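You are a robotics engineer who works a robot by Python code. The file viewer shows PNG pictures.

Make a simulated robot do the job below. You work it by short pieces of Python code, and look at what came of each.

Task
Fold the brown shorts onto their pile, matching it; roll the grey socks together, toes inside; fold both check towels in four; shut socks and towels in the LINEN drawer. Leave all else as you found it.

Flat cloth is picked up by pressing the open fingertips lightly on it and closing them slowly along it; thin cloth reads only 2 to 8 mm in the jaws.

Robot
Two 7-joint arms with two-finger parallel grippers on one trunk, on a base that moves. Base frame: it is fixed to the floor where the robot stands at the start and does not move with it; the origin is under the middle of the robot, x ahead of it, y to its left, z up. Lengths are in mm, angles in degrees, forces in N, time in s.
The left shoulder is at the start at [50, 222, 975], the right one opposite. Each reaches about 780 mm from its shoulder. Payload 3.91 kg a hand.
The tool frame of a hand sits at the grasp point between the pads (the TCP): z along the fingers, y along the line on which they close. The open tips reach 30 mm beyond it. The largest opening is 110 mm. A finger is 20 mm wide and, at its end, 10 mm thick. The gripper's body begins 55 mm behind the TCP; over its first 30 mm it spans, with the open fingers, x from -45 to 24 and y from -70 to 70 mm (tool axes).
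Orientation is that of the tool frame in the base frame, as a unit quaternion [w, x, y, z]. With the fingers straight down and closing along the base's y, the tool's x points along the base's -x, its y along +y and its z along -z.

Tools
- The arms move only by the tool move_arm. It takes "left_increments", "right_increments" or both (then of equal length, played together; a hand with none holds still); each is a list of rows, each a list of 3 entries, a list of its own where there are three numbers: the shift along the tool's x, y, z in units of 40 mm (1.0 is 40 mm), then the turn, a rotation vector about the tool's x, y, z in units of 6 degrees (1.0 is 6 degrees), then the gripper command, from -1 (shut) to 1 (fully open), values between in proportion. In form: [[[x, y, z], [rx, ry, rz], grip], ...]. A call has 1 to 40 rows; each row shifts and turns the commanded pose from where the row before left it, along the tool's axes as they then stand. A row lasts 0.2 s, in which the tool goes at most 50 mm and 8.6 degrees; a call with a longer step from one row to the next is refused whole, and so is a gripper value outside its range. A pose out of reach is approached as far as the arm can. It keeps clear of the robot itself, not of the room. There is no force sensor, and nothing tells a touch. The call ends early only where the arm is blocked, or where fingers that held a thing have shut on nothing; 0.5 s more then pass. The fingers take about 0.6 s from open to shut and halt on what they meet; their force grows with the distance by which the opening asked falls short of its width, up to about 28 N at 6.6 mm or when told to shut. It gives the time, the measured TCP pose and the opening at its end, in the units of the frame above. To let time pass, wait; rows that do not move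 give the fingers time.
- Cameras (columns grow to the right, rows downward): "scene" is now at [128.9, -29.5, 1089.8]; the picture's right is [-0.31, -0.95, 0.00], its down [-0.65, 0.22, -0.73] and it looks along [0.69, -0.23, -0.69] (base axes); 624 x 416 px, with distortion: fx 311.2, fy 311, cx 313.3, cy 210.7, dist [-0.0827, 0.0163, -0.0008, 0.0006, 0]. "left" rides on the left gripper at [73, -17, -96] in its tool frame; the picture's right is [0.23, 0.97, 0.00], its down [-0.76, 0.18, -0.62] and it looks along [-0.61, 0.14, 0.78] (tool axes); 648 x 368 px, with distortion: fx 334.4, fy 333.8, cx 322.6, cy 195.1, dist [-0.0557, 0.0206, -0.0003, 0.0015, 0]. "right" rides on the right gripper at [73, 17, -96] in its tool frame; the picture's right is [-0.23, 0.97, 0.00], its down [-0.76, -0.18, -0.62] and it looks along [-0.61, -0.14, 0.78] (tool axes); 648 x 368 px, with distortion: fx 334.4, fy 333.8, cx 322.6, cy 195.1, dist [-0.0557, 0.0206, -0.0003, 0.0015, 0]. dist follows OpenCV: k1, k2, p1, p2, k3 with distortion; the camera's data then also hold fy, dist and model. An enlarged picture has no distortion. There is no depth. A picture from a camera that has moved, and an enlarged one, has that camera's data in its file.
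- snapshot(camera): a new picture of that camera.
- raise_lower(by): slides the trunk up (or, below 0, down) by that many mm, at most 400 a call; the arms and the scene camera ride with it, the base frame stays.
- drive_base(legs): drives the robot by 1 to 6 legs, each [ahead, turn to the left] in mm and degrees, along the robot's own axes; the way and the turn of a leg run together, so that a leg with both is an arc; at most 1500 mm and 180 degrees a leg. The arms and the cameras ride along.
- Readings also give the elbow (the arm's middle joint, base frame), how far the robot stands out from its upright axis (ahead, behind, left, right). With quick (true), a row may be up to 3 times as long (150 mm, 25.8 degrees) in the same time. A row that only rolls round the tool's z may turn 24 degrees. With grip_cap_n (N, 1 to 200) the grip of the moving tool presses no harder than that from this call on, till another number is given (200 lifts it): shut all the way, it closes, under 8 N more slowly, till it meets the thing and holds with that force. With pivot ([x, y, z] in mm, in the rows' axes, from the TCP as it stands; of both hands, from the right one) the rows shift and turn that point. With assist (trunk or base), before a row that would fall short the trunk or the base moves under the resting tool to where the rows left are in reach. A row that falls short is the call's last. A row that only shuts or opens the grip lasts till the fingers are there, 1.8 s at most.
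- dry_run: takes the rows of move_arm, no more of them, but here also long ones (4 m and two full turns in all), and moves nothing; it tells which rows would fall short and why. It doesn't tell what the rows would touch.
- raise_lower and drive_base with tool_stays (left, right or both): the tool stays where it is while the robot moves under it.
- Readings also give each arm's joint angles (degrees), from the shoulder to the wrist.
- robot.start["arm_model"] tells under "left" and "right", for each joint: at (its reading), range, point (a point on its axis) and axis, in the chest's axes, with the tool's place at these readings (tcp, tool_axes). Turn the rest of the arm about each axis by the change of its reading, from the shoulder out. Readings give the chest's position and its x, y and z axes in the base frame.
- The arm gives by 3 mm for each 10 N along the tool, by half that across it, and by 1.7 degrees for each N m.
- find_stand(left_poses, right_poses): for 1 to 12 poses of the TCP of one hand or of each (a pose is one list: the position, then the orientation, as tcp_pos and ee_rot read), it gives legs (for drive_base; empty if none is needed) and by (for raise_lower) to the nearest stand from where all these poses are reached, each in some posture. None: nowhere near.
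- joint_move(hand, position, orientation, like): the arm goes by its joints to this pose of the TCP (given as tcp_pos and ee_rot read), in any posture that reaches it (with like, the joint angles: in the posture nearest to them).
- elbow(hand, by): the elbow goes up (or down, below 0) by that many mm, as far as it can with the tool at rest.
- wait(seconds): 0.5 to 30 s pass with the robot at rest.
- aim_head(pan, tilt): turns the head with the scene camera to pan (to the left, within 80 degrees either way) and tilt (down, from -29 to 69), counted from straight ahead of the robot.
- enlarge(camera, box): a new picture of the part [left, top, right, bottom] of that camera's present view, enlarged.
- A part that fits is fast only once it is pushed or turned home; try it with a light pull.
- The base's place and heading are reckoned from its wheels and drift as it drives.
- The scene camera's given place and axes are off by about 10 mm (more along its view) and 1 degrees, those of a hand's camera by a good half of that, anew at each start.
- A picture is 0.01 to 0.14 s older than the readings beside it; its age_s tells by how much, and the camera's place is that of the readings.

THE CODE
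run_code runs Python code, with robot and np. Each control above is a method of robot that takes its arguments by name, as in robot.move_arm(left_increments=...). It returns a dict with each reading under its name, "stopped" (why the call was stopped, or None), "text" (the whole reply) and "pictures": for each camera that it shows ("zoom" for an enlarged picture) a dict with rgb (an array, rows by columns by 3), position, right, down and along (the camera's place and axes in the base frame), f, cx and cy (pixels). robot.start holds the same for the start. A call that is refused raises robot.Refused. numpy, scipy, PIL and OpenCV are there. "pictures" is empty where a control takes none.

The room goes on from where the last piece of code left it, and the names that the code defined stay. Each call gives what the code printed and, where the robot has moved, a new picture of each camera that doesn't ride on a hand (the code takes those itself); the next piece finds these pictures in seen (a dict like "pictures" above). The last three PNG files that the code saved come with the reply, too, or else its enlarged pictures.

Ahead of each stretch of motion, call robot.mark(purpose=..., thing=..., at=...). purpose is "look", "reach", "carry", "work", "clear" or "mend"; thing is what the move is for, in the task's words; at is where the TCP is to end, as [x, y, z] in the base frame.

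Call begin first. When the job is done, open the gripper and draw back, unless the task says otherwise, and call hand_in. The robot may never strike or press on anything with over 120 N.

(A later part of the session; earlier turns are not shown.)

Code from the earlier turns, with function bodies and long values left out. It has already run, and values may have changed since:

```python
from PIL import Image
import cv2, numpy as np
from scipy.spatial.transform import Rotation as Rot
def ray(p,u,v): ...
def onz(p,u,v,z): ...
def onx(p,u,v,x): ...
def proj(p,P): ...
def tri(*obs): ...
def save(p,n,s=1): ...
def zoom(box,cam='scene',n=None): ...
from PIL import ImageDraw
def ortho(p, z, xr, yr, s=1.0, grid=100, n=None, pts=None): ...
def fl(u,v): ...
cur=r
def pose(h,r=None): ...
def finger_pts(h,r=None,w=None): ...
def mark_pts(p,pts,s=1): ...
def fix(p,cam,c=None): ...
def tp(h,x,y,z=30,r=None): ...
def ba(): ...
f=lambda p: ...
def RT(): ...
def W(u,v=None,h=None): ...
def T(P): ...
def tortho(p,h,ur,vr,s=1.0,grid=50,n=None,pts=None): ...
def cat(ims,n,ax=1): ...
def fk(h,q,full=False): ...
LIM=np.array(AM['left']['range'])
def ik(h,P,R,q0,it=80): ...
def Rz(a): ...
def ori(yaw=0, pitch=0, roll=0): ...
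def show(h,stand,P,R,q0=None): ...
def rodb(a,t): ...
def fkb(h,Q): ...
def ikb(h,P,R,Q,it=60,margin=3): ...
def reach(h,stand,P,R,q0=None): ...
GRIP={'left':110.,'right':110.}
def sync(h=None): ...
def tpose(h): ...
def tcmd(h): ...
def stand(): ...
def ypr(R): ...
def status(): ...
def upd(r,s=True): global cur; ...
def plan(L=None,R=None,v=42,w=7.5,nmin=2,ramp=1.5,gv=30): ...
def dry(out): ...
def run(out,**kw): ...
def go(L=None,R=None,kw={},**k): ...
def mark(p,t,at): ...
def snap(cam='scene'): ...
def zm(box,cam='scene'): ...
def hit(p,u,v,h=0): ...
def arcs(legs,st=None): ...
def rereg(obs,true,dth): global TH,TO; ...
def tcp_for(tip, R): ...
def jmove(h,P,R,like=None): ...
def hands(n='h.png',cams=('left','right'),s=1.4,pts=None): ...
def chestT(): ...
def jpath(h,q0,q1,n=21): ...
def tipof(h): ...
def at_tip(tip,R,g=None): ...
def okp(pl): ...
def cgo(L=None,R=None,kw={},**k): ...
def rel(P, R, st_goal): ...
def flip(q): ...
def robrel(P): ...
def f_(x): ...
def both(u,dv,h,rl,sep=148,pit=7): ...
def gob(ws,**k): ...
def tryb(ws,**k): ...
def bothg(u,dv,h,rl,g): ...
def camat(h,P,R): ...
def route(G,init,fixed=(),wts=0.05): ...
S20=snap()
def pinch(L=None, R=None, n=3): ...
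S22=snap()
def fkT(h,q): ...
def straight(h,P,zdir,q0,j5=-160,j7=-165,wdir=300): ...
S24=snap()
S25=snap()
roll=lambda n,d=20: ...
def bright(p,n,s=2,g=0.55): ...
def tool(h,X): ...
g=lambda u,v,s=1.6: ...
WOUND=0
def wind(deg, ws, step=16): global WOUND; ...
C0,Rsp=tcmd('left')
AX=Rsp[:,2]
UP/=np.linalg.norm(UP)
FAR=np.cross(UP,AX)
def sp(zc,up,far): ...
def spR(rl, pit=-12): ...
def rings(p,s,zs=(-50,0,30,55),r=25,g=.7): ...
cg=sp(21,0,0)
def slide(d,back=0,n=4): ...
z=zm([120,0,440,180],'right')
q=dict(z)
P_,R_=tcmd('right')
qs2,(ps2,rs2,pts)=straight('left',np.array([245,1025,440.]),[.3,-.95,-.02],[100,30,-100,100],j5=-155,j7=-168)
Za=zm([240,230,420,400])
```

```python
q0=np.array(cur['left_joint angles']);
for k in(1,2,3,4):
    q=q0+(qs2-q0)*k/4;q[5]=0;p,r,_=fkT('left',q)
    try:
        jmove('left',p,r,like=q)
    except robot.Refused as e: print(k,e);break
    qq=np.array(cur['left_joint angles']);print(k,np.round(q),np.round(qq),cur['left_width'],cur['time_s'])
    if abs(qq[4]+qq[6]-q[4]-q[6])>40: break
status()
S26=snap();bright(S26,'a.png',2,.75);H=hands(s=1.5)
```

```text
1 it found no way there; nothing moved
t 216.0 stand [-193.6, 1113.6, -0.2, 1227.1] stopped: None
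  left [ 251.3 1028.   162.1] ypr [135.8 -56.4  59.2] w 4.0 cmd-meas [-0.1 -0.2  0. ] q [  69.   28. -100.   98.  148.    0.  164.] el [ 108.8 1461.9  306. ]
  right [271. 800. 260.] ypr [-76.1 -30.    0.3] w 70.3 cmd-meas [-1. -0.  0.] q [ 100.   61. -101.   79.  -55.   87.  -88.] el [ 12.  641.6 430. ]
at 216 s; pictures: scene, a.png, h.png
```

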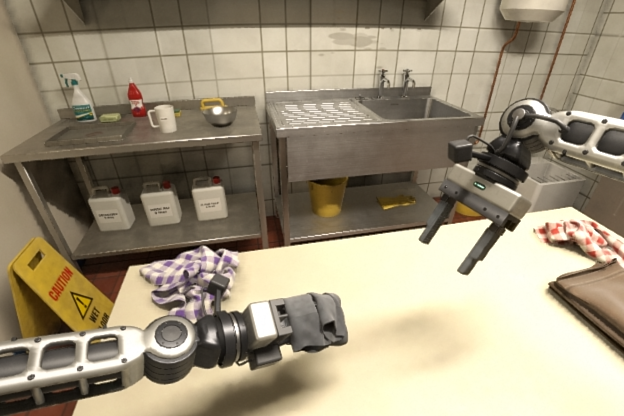

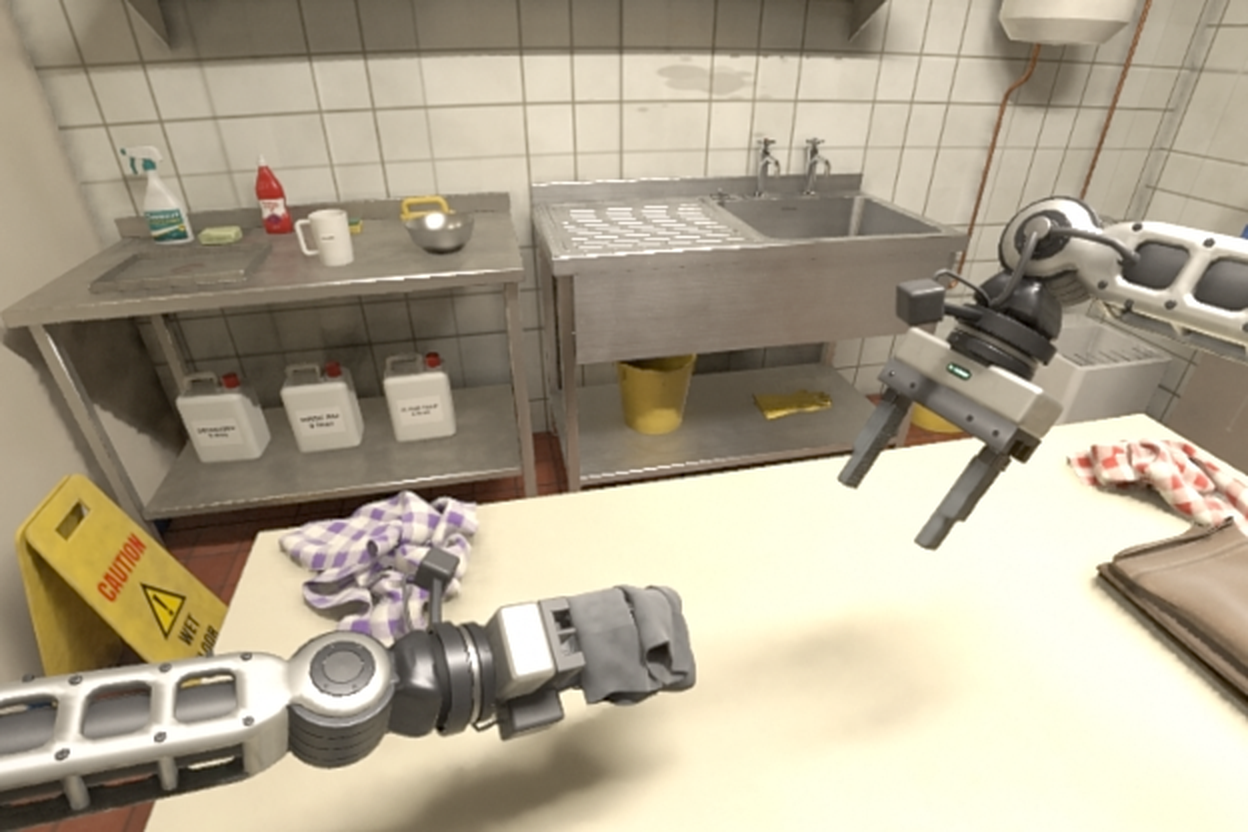

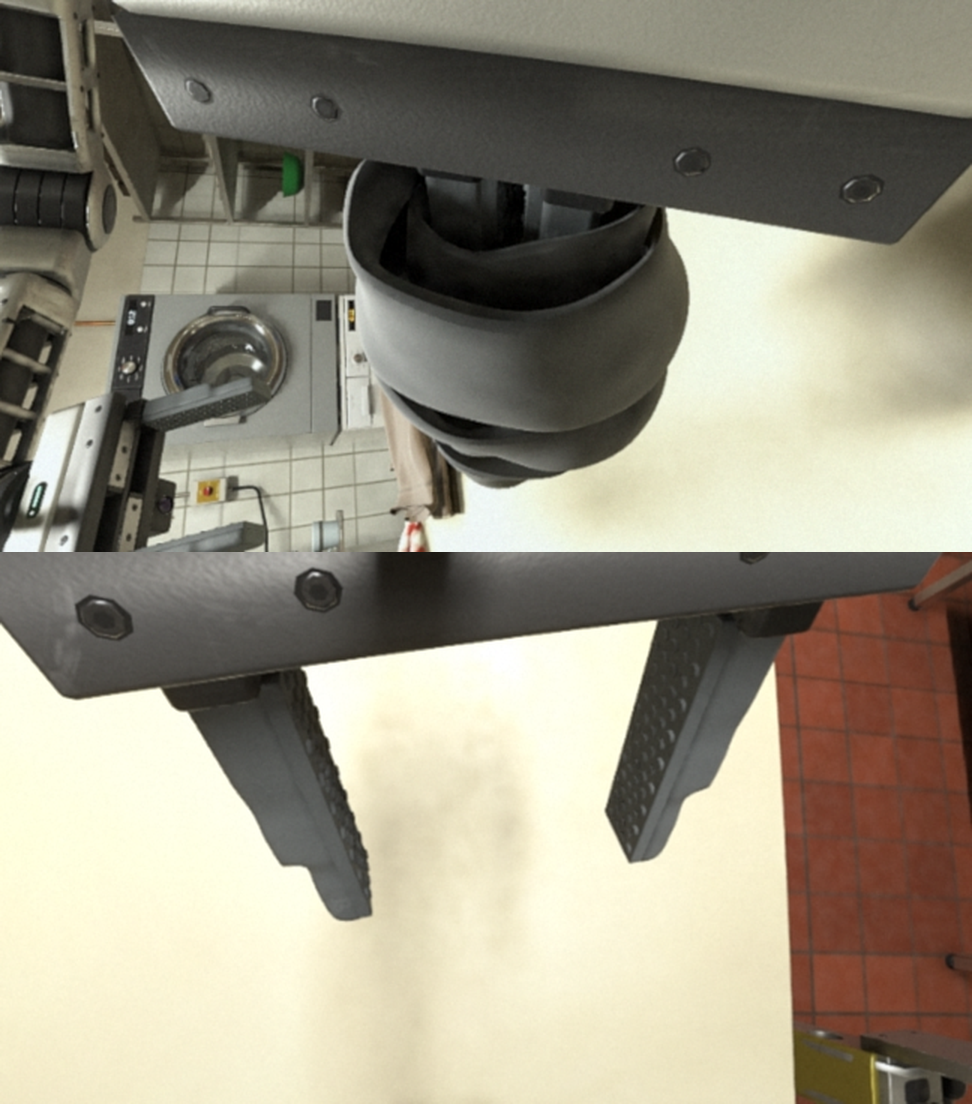

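```python
import inspect
status()
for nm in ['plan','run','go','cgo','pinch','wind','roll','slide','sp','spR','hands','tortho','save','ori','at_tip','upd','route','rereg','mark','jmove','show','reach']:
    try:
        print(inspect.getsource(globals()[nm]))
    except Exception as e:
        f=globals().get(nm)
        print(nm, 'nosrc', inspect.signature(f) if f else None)
```

```text
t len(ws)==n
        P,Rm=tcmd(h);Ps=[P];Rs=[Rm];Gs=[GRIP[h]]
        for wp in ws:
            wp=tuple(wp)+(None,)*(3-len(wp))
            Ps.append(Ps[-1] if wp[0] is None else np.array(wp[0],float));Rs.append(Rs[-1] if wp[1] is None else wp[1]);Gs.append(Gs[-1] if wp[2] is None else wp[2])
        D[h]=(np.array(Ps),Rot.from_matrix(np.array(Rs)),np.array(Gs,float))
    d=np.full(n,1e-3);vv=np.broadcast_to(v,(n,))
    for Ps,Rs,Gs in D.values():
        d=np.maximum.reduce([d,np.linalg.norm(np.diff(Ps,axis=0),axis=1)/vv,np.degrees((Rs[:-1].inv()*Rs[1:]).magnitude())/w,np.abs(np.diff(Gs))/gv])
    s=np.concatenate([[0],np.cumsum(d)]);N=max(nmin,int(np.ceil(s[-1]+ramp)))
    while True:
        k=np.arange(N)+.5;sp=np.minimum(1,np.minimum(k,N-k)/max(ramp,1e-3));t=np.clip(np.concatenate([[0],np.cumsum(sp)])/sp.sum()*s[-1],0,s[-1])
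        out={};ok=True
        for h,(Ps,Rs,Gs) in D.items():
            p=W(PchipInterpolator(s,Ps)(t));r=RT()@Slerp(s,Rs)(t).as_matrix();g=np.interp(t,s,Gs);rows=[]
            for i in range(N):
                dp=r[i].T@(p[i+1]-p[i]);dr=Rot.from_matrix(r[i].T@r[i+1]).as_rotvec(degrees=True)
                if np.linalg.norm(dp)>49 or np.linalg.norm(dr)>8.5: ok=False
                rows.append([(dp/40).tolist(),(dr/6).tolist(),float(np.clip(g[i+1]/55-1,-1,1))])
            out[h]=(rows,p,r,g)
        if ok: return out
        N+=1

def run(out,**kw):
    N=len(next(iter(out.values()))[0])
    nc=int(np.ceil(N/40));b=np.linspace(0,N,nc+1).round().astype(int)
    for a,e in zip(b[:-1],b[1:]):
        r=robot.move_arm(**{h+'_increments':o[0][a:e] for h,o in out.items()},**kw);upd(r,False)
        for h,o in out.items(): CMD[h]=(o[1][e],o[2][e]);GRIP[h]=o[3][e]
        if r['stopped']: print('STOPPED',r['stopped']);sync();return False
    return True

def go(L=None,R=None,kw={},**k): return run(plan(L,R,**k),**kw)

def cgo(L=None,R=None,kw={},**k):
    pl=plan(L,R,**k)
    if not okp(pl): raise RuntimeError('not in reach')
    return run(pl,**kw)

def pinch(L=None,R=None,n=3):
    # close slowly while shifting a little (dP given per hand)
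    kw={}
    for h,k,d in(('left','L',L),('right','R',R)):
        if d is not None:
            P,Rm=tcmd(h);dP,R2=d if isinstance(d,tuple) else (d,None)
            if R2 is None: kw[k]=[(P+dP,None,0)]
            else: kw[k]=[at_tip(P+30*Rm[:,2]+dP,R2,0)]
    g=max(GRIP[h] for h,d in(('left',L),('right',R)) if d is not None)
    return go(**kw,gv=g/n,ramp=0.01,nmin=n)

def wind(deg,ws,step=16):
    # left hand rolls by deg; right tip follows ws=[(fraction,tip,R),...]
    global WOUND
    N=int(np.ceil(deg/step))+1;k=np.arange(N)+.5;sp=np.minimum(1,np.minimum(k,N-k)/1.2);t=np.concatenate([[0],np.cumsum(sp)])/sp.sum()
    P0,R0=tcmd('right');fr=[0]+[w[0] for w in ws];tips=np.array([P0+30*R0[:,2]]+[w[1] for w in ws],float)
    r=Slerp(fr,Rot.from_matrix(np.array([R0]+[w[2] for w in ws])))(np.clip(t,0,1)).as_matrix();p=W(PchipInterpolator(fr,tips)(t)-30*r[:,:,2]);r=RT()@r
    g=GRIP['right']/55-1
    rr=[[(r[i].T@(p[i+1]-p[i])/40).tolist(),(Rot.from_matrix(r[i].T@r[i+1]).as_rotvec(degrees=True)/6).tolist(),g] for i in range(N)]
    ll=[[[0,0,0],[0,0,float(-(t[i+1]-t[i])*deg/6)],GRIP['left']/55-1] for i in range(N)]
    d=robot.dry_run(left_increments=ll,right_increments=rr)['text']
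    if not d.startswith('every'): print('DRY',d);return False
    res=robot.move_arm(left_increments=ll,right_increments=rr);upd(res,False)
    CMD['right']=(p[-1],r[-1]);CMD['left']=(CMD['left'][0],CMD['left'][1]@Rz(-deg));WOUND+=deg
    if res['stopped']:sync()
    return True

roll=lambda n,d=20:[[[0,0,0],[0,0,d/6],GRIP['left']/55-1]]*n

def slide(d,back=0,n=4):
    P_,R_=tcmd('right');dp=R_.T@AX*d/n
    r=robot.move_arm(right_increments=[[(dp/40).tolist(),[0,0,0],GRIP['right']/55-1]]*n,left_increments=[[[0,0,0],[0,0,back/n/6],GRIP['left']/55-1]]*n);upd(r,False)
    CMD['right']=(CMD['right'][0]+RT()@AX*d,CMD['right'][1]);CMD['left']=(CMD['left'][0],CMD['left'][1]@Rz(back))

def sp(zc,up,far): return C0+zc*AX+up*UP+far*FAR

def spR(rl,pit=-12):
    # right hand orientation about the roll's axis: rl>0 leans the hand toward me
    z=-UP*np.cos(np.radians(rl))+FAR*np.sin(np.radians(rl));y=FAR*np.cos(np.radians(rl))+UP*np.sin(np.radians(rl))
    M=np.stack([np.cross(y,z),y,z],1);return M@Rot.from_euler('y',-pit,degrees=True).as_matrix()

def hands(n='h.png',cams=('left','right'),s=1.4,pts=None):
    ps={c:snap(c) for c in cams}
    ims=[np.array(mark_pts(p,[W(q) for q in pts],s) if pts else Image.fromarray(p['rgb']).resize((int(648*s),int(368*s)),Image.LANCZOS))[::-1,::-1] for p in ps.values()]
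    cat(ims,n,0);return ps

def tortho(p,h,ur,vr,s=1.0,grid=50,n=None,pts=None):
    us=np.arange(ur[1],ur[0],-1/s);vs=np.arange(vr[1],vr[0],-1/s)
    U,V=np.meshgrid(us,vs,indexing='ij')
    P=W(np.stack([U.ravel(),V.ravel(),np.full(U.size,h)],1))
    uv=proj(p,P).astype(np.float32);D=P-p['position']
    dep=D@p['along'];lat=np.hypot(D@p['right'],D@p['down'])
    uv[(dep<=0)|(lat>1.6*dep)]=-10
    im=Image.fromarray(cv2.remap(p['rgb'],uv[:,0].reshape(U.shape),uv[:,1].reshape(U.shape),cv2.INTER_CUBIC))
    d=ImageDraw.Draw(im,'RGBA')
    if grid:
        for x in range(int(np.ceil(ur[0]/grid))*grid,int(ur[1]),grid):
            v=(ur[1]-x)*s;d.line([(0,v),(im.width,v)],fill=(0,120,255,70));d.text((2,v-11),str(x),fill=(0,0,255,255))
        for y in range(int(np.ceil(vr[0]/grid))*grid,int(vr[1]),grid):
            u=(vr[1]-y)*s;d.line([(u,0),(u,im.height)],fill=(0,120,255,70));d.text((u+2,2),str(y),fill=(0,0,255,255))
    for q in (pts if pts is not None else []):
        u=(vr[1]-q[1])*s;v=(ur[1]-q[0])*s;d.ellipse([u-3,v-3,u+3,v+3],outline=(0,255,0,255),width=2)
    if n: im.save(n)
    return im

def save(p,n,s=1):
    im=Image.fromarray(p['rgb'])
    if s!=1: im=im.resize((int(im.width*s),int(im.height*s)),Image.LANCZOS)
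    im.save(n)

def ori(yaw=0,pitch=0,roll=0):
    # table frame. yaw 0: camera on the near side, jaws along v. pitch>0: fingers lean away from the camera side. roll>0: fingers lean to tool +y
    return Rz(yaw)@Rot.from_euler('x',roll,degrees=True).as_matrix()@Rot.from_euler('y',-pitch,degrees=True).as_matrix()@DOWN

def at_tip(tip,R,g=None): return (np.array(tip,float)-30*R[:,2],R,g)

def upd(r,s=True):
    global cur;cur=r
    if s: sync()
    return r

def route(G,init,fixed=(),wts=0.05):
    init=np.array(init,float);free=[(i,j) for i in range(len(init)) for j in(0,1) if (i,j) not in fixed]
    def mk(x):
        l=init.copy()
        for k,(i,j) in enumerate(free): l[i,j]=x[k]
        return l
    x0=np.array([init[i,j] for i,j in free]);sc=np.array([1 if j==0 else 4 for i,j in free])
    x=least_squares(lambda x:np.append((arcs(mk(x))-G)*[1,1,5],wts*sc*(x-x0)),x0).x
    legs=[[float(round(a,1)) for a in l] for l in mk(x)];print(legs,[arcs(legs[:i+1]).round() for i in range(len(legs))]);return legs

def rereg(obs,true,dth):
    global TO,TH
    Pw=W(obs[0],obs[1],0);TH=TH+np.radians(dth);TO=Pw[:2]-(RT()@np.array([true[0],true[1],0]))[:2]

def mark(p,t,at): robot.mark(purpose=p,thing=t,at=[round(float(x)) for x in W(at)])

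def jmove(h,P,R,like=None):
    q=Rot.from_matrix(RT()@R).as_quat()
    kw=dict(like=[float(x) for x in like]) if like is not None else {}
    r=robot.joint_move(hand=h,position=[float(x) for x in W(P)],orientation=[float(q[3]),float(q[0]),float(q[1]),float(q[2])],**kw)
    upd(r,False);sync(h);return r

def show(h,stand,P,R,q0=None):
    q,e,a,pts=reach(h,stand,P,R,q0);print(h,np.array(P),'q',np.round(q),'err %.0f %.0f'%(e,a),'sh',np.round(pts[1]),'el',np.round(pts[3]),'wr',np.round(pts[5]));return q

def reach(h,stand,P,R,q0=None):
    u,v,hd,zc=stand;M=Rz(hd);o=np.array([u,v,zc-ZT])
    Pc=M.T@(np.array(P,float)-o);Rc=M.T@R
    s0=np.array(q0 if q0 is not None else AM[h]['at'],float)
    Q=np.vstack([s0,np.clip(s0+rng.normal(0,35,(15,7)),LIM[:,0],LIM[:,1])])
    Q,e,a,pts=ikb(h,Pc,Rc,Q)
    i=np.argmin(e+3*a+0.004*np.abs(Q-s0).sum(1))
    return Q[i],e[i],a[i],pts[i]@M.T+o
at 216 s; pictures: none, as the robot has not moved
```

```python
status()
p=snap('scene');save(p,'s.png',2)
ps=hands('h.png')
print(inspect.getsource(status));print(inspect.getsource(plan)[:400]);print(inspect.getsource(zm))
print(C0,AX,UP,FAR,WOUND)
print(tpose('left'),tpose('right'))
```

```text
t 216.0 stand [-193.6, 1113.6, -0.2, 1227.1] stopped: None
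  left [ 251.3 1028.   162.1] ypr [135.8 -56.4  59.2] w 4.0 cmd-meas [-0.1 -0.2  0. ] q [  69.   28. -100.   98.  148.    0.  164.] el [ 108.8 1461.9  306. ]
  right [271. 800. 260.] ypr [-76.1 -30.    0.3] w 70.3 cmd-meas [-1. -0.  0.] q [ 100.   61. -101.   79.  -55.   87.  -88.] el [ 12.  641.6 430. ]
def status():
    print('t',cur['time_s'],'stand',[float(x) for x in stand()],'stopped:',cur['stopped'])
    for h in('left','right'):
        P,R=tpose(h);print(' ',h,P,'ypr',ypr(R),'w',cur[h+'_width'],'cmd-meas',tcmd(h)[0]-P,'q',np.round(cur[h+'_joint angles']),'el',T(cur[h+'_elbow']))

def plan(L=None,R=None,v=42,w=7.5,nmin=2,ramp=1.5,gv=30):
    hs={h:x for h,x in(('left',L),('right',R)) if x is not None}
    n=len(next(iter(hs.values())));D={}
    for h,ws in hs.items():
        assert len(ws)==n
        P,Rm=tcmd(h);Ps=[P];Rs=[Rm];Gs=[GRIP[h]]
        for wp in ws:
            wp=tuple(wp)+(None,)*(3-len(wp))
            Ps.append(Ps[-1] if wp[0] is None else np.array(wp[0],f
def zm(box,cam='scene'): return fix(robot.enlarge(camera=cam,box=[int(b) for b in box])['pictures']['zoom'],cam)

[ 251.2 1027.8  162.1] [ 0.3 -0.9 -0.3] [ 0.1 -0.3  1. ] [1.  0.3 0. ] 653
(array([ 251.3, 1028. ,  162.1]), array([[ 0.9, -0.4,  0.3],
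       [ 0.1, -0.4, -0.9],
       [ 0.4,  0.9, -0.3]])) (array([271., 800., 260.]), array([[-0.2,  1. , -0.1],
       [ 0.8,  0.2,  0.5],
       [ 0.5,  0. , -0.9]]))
at 216 s; pictures: s.png, h.png
```

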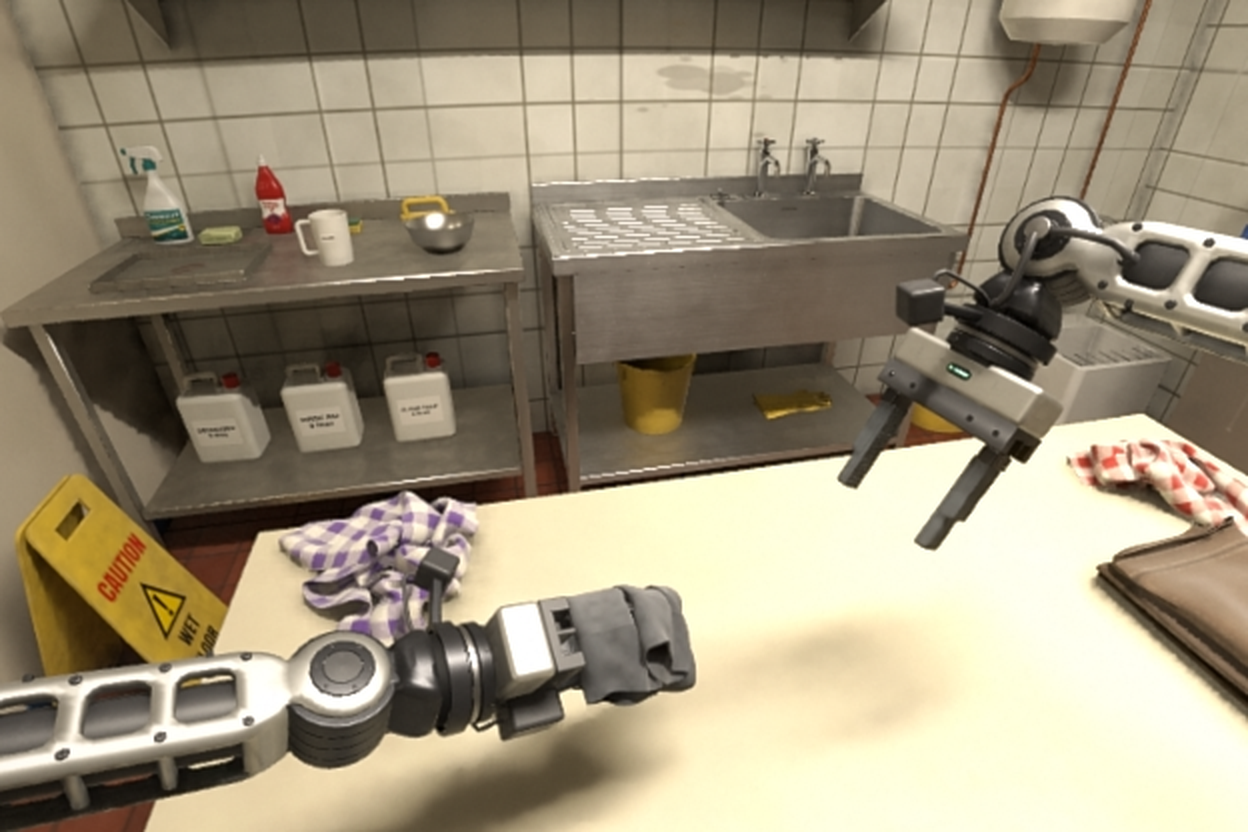

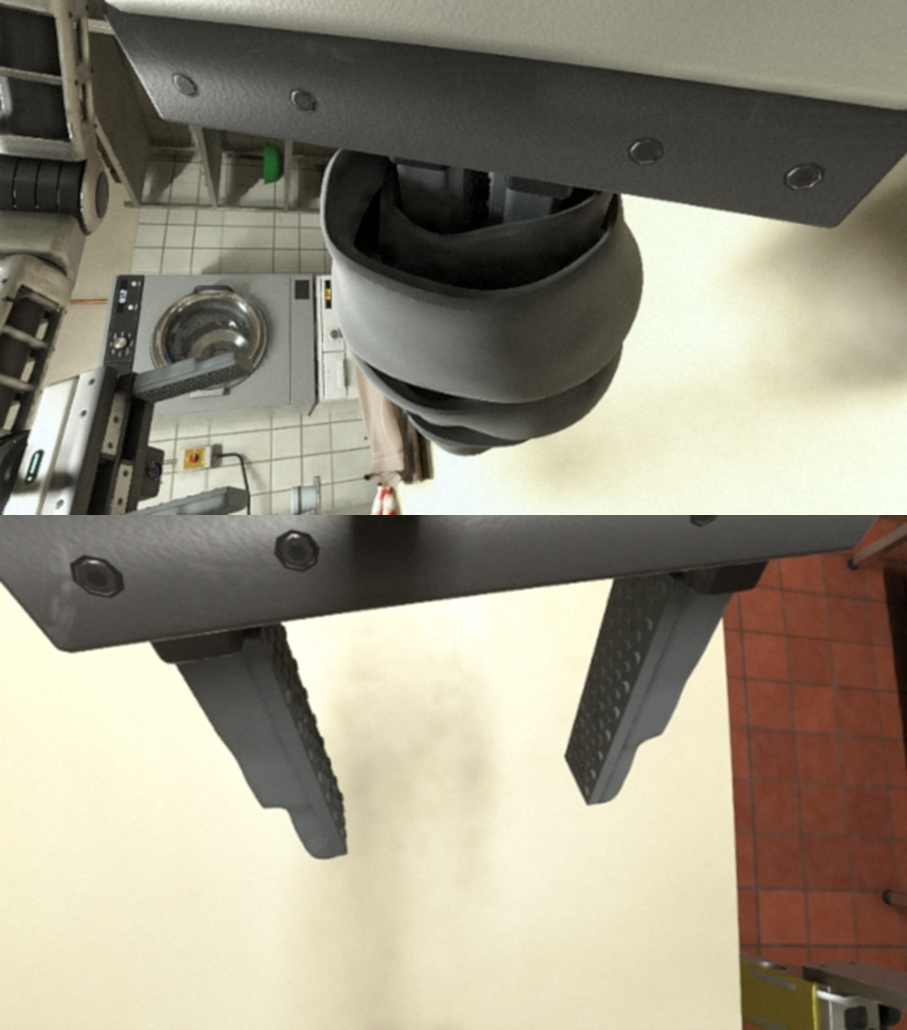

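```python
z=zm([260,275,370,365]);save(z,'z.png',1.3)
print(z['rgb'].shape)
for zc in(-55,-30,0,30,57): print(zc,proj(z,W(sp(zc,35,0))[None]))
r=robot.dry_run(left_increments=roll(16,20));print(r['text'])
r=robot.dry_run(left_increments=roll(33,20));print(r['text'])
print(LIM)
```

```text
(414, 624, 3)
-55 [[148.7 156.1]]
-30 [[221.5 142.2]]
0 [[303.  126.7]]
30 [[378.9 112.3]]
57 [[442.7 100.2]]
every row is in reach
left hand would fall short: row 33 (row 33: joint 5, 7 at its end (1 is at the shoulder); short by 1.0 mm and 12.0 degrees; another posture of the arm reaches the last pose; with assist the robot looks for a place from which the rows are in reach)
[[ -66.  170.]
 [ -23.  147.]
 [-147.  147.]
 [   2.  144.]
 [-164.  164.]
 [-115.  115.]
 [-172.  172.]]
at 216 s; pictures: scene, z.png
```

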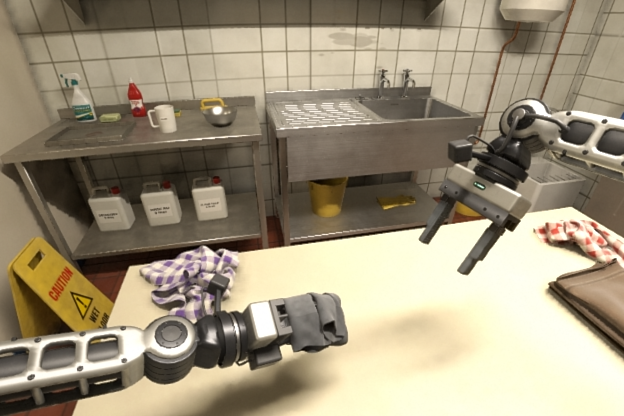

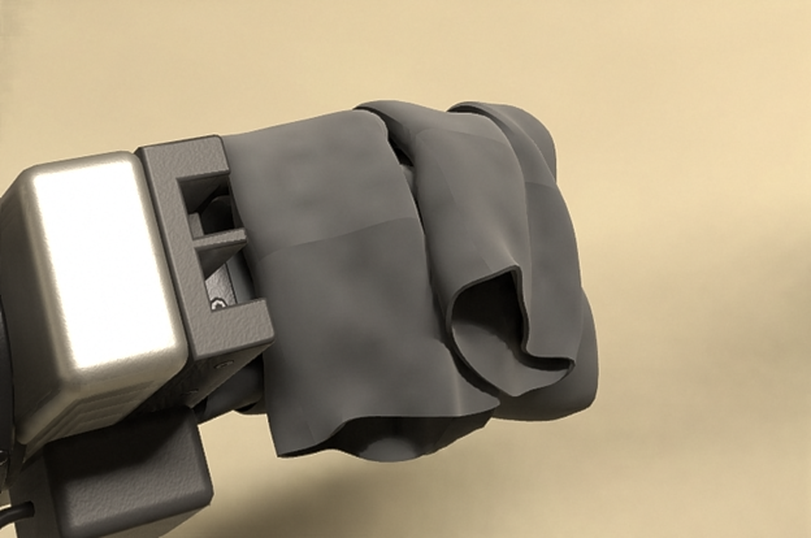

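```python
np.set_printoptions(precision=2,suppress=True)
print(qs2,ps2,rs2)
q0=np.array(cur['left_joint angles'],float);print(q0)
```

```text
[ 100.23   34.37  -94.42  109.72 -155.      0.   -168.  ] [ 252.63 1029.54  441.33] [[ 0.85  0.47  0.26]
 [ 0.24  0.1  -0.97]
 [-0.48  0.88 -0.03]]
[ 68.8  28.4 -99.9  97.5 148.2   0.4 163.6]
at 216 s; pictures: none, as the robot has not moved
```

```python
def rows_from(h,Ps,Rs,g):
    # Ps,Rs: table-frame path, the first entry is the present commanded pose
    p=W(np.array(Ps));r=RT()@np.array(Rs);g=np.broadcast_to(g,(len(p),))
    rows=[[(r[i].T@(p[i+1]-p[i])/40).tolist(),(Rot.from_matrix(r[i].T@r[i+1]).as_rotvec(degrees=True)/6).tolist(),float(np.clip(g[i+1]/55-1,-1,1))] for i in range(len(p)-1)]
    return rows,p,r,g
def ease(N,ramp=1.5):
    k=np.arange(N)+.5;s_=np.minimum(1,np.minimum(k,N-k)/ramp);return np.concatenate([[0],np.cumsum(s_)])/s_.sum()
N=20;t=ease(N)
P0,R0=tcmd('left')
q1=np.array([*qs2[:4],q0[4],0,q0[6]]);P1,R1,_=fkT('left',q1);Pa,Ra,_=fkT('left',q0)
Ps=[];Rs=[]
for s_ in t:
    P_,R_,_=fkT('left',q0+(q1-q0)*s_);Ps.append(P_+(P0-Pa));Rs.append(R_@(Ra.T@R0)@Rz(330*s_))
o={'left':rows_from('left',Ps,Rs,GRIP['left'])}
d=robot.dry_run(left_increments=o['left'][0],quick=True) if 'quick' in inspect.signature(robot.dry_run).parameters else robot.dry_run(left_increments=o['left'][0])
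print(d['text'],Ps[-1],Rs[-1][:,2],GRIP)
if d['text'].startswith('every'):
    mark('mend','grey socks',Ps[-1]);run(o,quick=True);status()
```

```text
every row is in reach [ 251.39 1031.77  440.9 ] [ 0.25 -0.97 -0.03] {'left': 0, 'right': np.float64(70.0)}
t 220.5 stand [-193.6, 1113.6, -0.3, 1229.2] stopped: None
  left [ 251.55 1032.04  441.  ] ypr [108.27 -86.23  62.95] w 3.6 cmd-meas [-0.16 -0.27 -0.1 ] q [100.  34. -95. 110. -18.  -0.  -1.] el [ 111.02 1488.73  452.  ]
  right [271.1  800.12 260.1 ] ypr [-76.07 -30.01   0.32] w 70.3 cmd-meas [-1.1  -0.12 -0.1 ] q [  99.   61. -101.   79.  -55.   87.  -88.] el [ 11.87 642.62 432.  ]
at 221 s; pictures: scene
```

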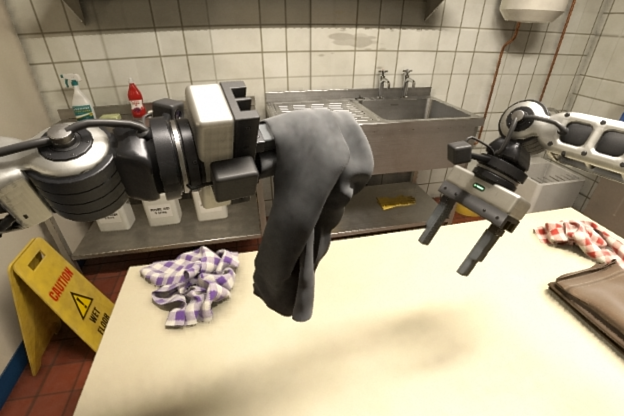

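```python
z=zm([160,90,520,330]);bright(z,'z.png',1.8,0.7)
z2=zm([240,95,400,201]);bright(z2,'z2.png',1.6,0.7)
ps=hands('h.png')
PL,RL=tpose('left')
for zc in(-55,-30,0,30,57): print(zc,proj(z2,W(PL+zc*RL[:,2])[None])*1.6)
print(RL)
```

```text
-55 [[ 47.87 332.54]]
-30 [[204.52 311.12]]
0 [[378.98 287.25]]
30 [[540.26 265.2 ]]
57 [[675.33 246.72]]
[[ 0.86 -0.43  0.26]
 [ 0.22 -0.14 -0.97]
 [ 0.45  0.89 -0.03]]
at 222 s; pictures: z.png, z2.png, h.png
```

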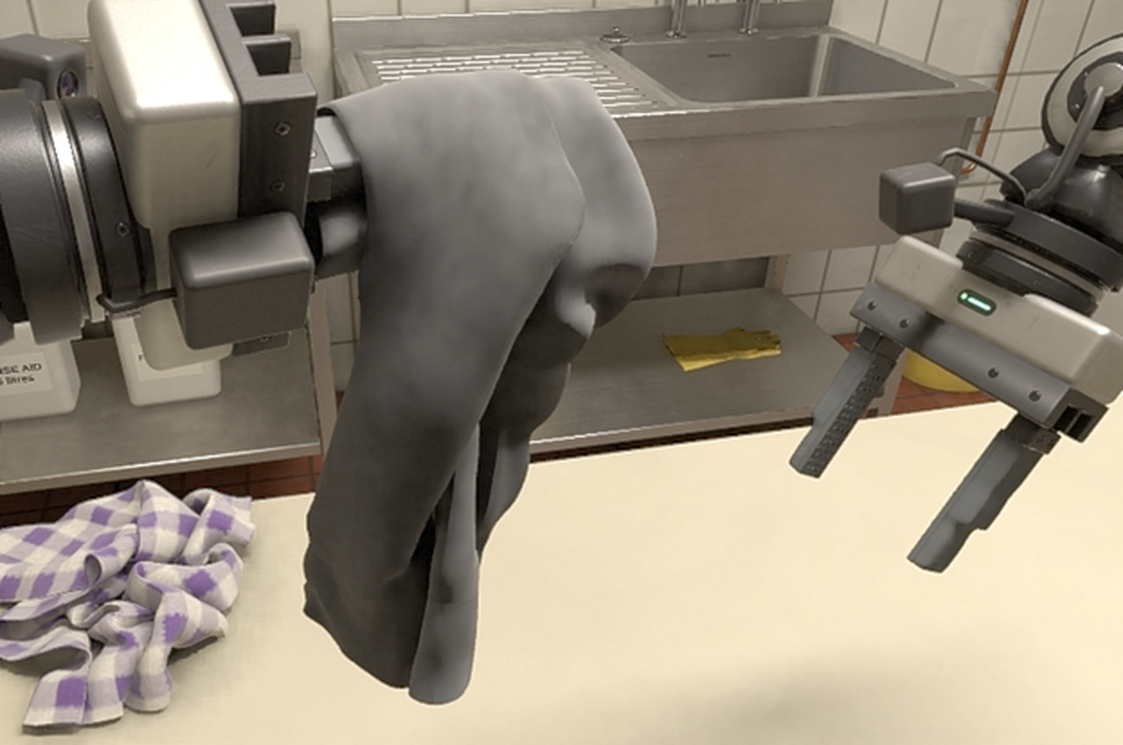

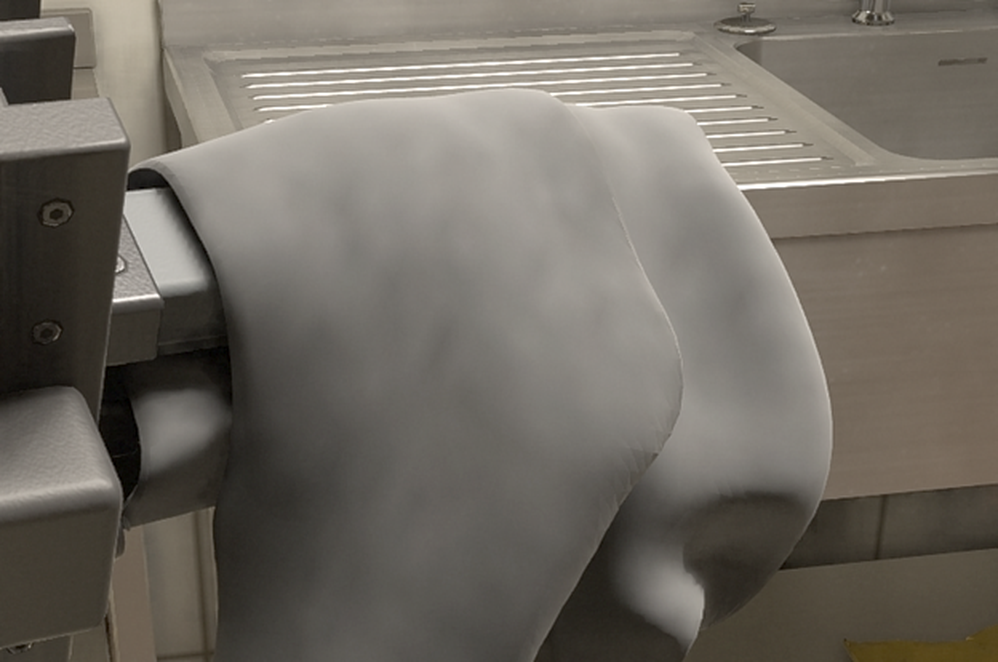

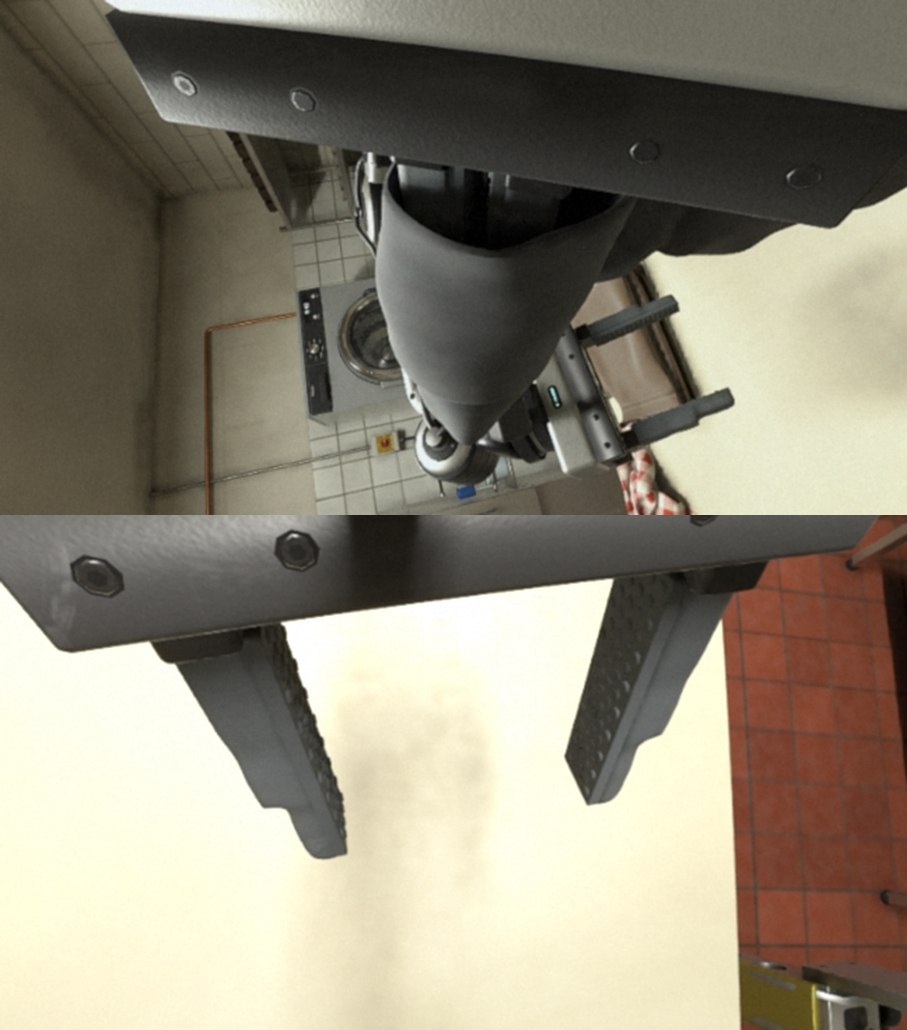

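```python
def setsp():
    global C0,AX,UP,FAR
    C0,R_=tcmd('left');AX=R_[:,2].copy();FAR=np.cross([0,0,1.],AX);FAR/=np.linalg.norm(FAR);UP=np.cross(AX,FAR)
setsp();print(C0,AX,UP,FAR)
def sportho(p,far,zr=(-90,130),ur=(-330,70),s=2.5,gamma=0.7,n=None):
    zs=np.arange(zr[0],zr[1],1/s);us=np.arange(ur[1],ur[0],-1/s);U,Z=np.meshgrid(us,zs,indexing='ij')
    P=W(C0+Z.reshape(-1,1)*AX+U.reshape(-1,1)*UP+far*FAR);uv=proj(p,P).astype(np.float32)
    im=cv2.remap(p['rgb'],uv[:,0].reshape(U.shape),uv[:,1].reshape(U.shape),cv2.INTER_CUBIC)
    im=Image.fromarray((255*(im/255.)**gamma).astype(np.uint8));d=ImageDraw.Draw(im,'RGBA')
    for x in range(int(np.ceil(zr[0]/30))*30,zr[1],30): d.line([((x-zr[0])*s,0),((x-zr[0])*s,im.height)],fill=(0,120,255,90));d.text(((x-zr[0])*s+2,2),str(x),fill=(0,0,255,255))
    for y in range(int(np.ceil(ur[0]/50))*50,ur[1],50): d.line([(0,(ur[1]-y)*s),(im.width,(ur[1]-y)*s)],fill=(0,120,255,90));d.text((2,(ur[1]-y)*s+2),str(y),fill=(0,0,255,255))
    if n: im.save(n)
    return im
cat([np.array(sportho(z,-25)),np.array(sportho(z,0))],'o.png',1)
print(T(z['position']))
```

```text
[ 251.39 1031.77  440.9 ] [ 0.25 -0.97 -0.03] [ 0.01 -0.03  1.  ] [ 0.97  0.25 -0.  ]
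[ -43.44 1083.9   546.19]
at 222 s; pictures: o.png
```

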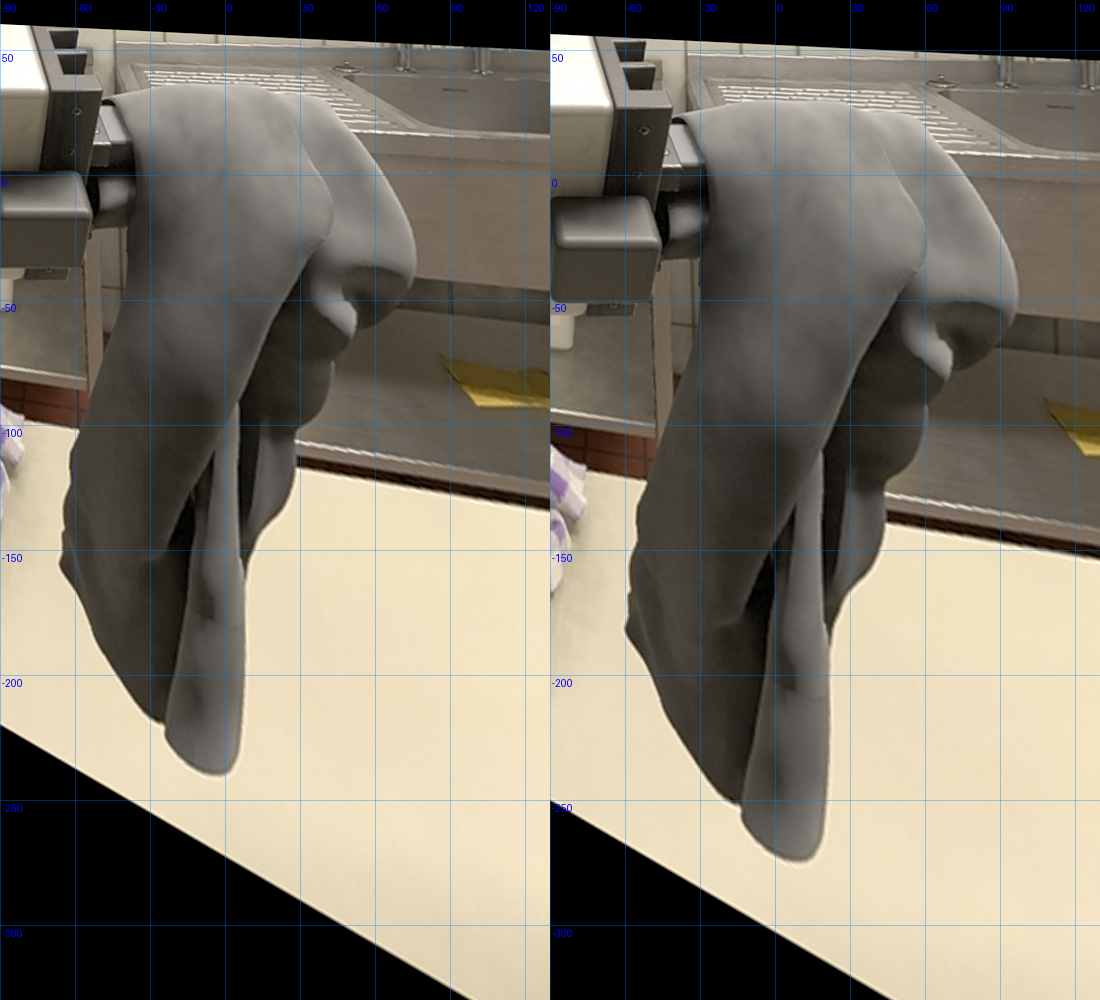

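```python
import os,glob
print(os.getcwd(),sorted([(int(os.path.getmtime(f))%100000,f) for f in glob.glob('*.png')]))
names=[(k,v['rgb'].shape) for k,v in globals().items() if isinstance(v,dict) and 'rgb' in v];print(names)
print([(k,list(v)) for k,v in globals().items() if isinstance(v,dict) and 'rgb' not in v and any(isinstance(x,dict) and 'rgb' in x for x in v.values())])
ims=[]
for k,_ in names:
    im=Image.fromarray(globals()[k]['rgb']).resize((312,200));ImageDraw.Draw(im).text((4,4),k,fill=(255,0,0));ims.append(np.array(im))
while len(ims)%5: ims.append(np.zeros_like(ims[0]))
Image.fromarray(np.vstack([np.hstack(ims[i:i+5]) for i in range(0,len(ims),5)])).save('all.png')
```

```text
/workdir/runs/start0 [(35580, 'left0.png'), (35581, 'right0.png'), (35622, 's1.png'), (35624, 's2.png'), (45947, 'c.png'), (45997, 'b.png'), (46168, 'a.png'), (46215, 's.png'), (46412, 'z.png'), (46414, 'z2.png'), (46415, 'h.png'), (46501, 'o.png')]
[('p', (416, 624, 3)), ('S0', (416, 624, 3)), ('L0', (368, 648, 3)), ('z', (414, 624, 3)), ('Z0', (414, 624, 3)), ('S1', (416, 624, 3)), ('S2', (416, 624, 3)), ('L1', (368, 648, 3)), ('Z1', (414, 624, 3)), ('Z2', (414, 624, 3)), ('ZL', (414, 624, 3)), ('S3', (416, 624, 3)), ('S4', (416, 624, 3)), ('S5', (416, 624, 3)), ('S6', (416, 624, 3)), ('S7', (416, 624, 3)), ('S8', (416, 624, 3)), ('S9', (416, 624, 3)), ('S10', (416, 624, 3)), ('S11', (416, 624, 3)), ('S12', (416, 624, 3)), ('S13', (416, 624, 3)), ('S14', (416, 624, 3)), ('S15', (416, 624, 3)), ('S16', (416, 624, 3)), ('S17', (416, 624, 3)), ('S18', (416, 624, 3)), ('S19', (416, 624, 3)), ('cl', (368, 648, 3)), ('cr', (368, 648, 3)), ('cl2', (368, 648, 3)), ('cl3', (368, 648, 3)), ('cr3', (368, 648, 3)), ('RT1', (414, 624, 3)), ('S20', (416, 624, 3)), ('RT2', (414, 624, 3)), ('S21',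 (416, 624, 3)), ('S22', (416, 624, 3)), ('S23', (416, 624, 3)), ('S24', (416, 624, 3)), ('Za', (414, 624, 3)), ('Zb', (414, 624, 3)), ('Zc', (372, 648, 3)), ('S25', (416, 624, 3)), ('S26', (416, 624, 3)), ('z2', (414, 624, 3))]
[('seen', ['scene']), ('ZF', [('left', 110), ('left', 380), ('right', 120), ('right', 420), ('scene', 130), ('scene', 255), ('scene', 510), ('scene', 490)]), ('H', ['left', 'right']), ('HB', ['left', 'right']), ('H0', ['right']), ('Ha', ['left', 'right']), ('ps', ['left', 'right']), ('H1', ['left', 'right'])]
at 222 s; pictures: all.png
```

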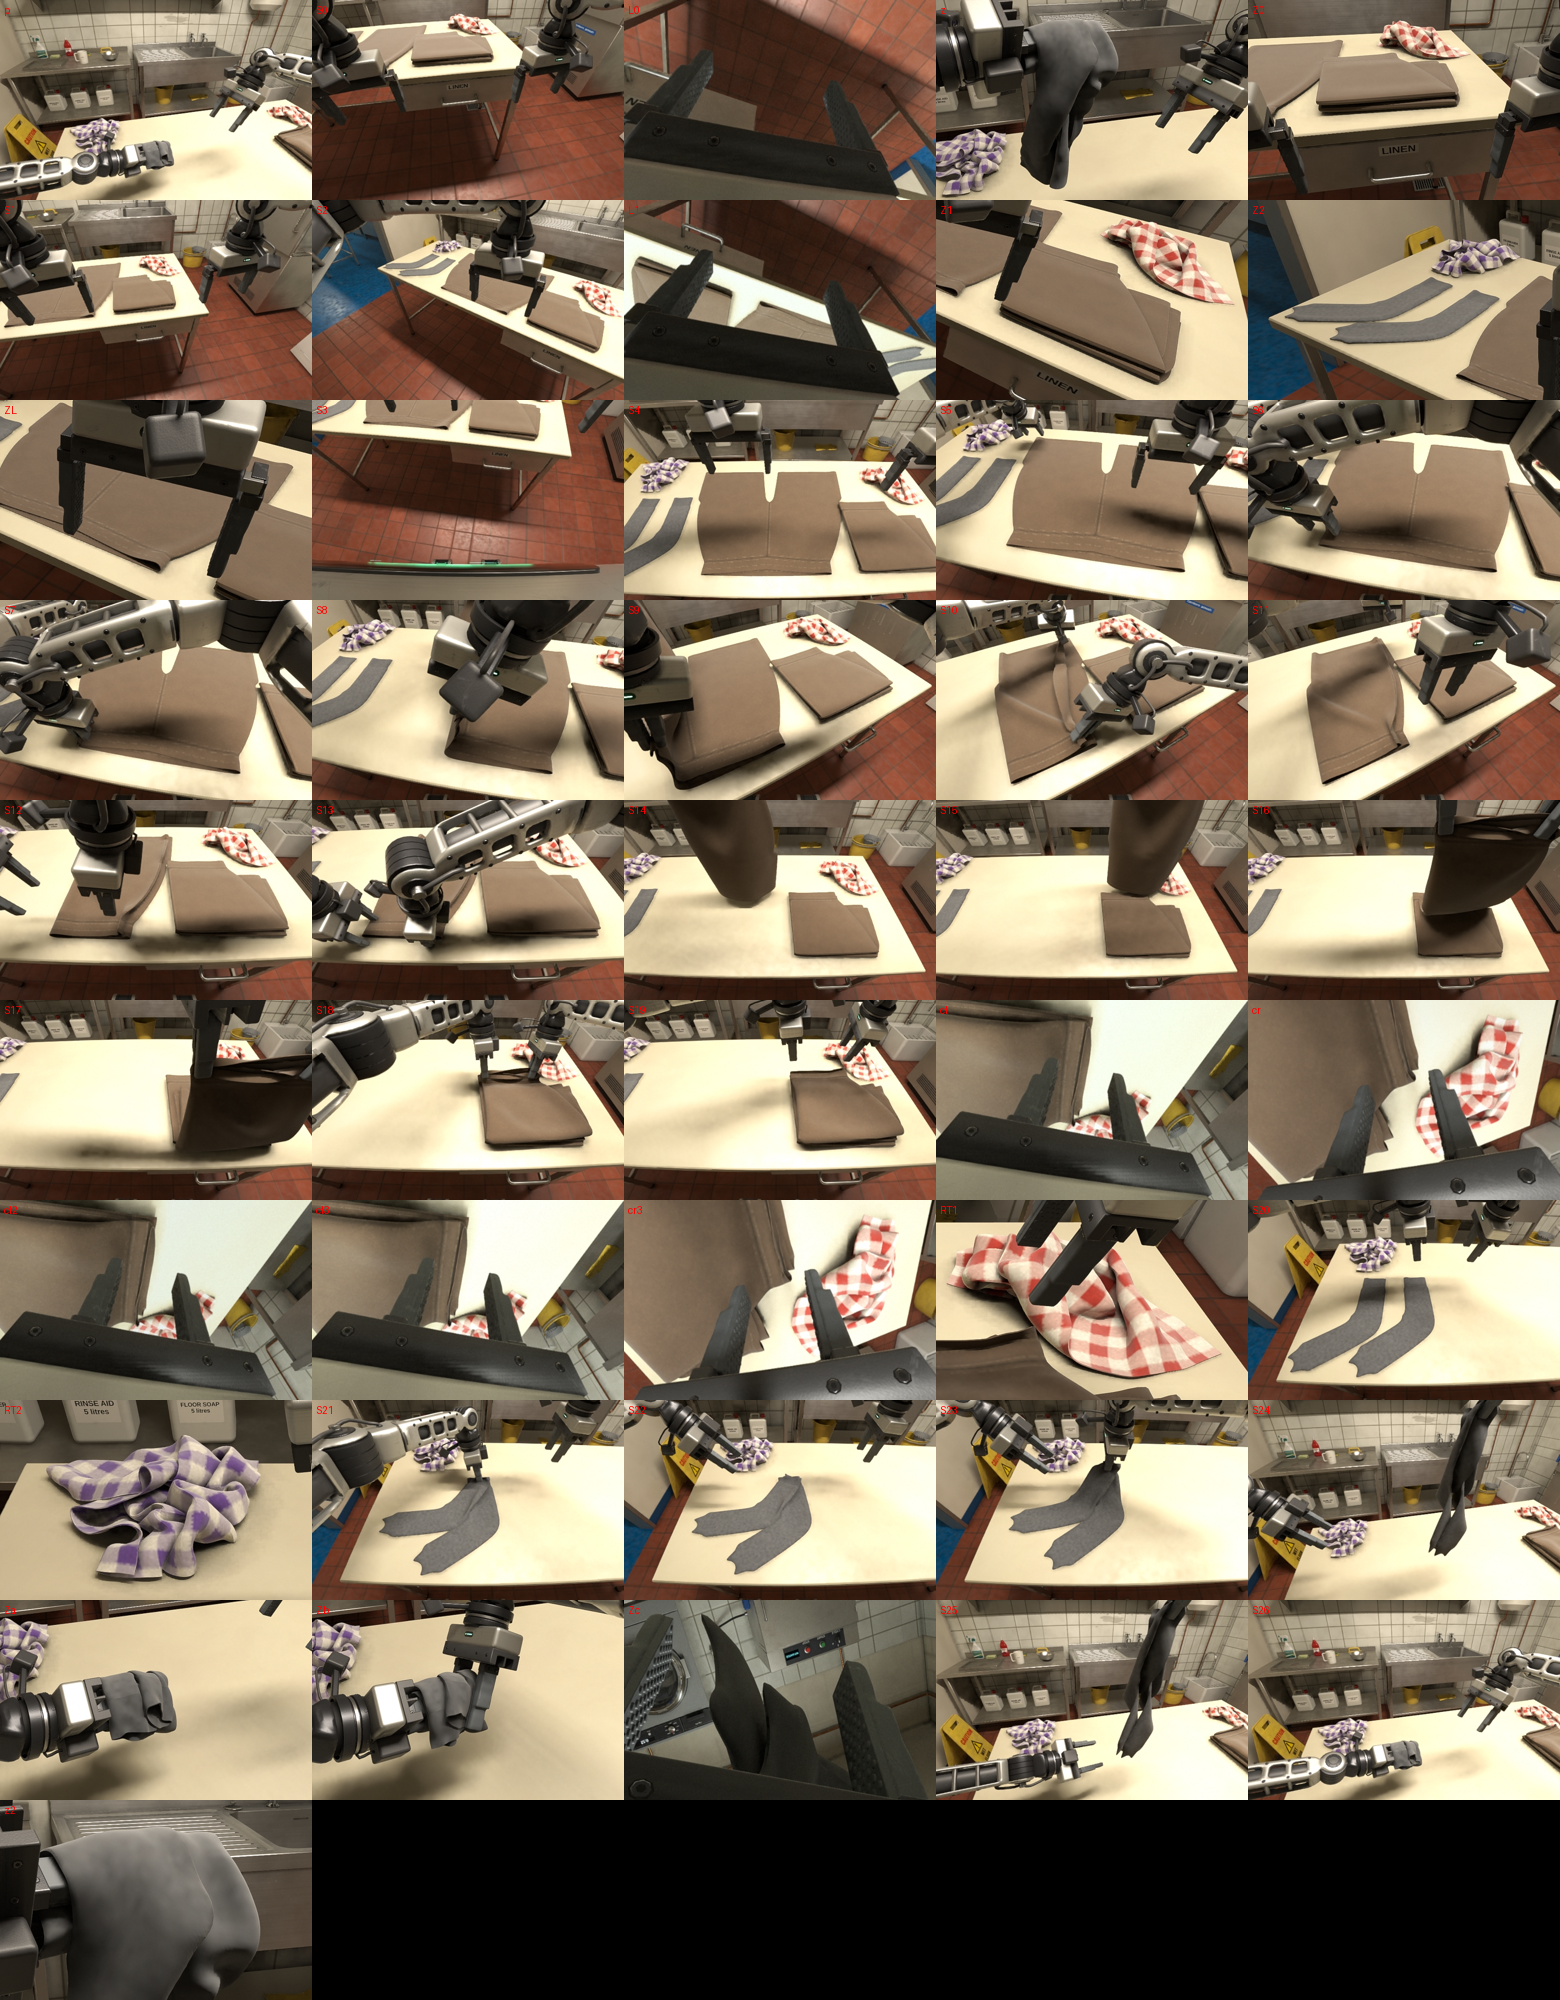

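```python
a=tortho(S20,0,(-20,480),(950,1450),1.6,50);b=tortho(S22,0,(-20,480),(950,1450),1.6,50)
cat([np.array(a),np.array(b)],'o.png',1)
cat([np.array(Image.fromarray(S24['rgb']).resize((936,624))),np.array(Image.fromarray(S25['rgb']).resize((936,624)))],'a.png',1)
```

```text
at 222 s; pictures: o.png, a.png
```

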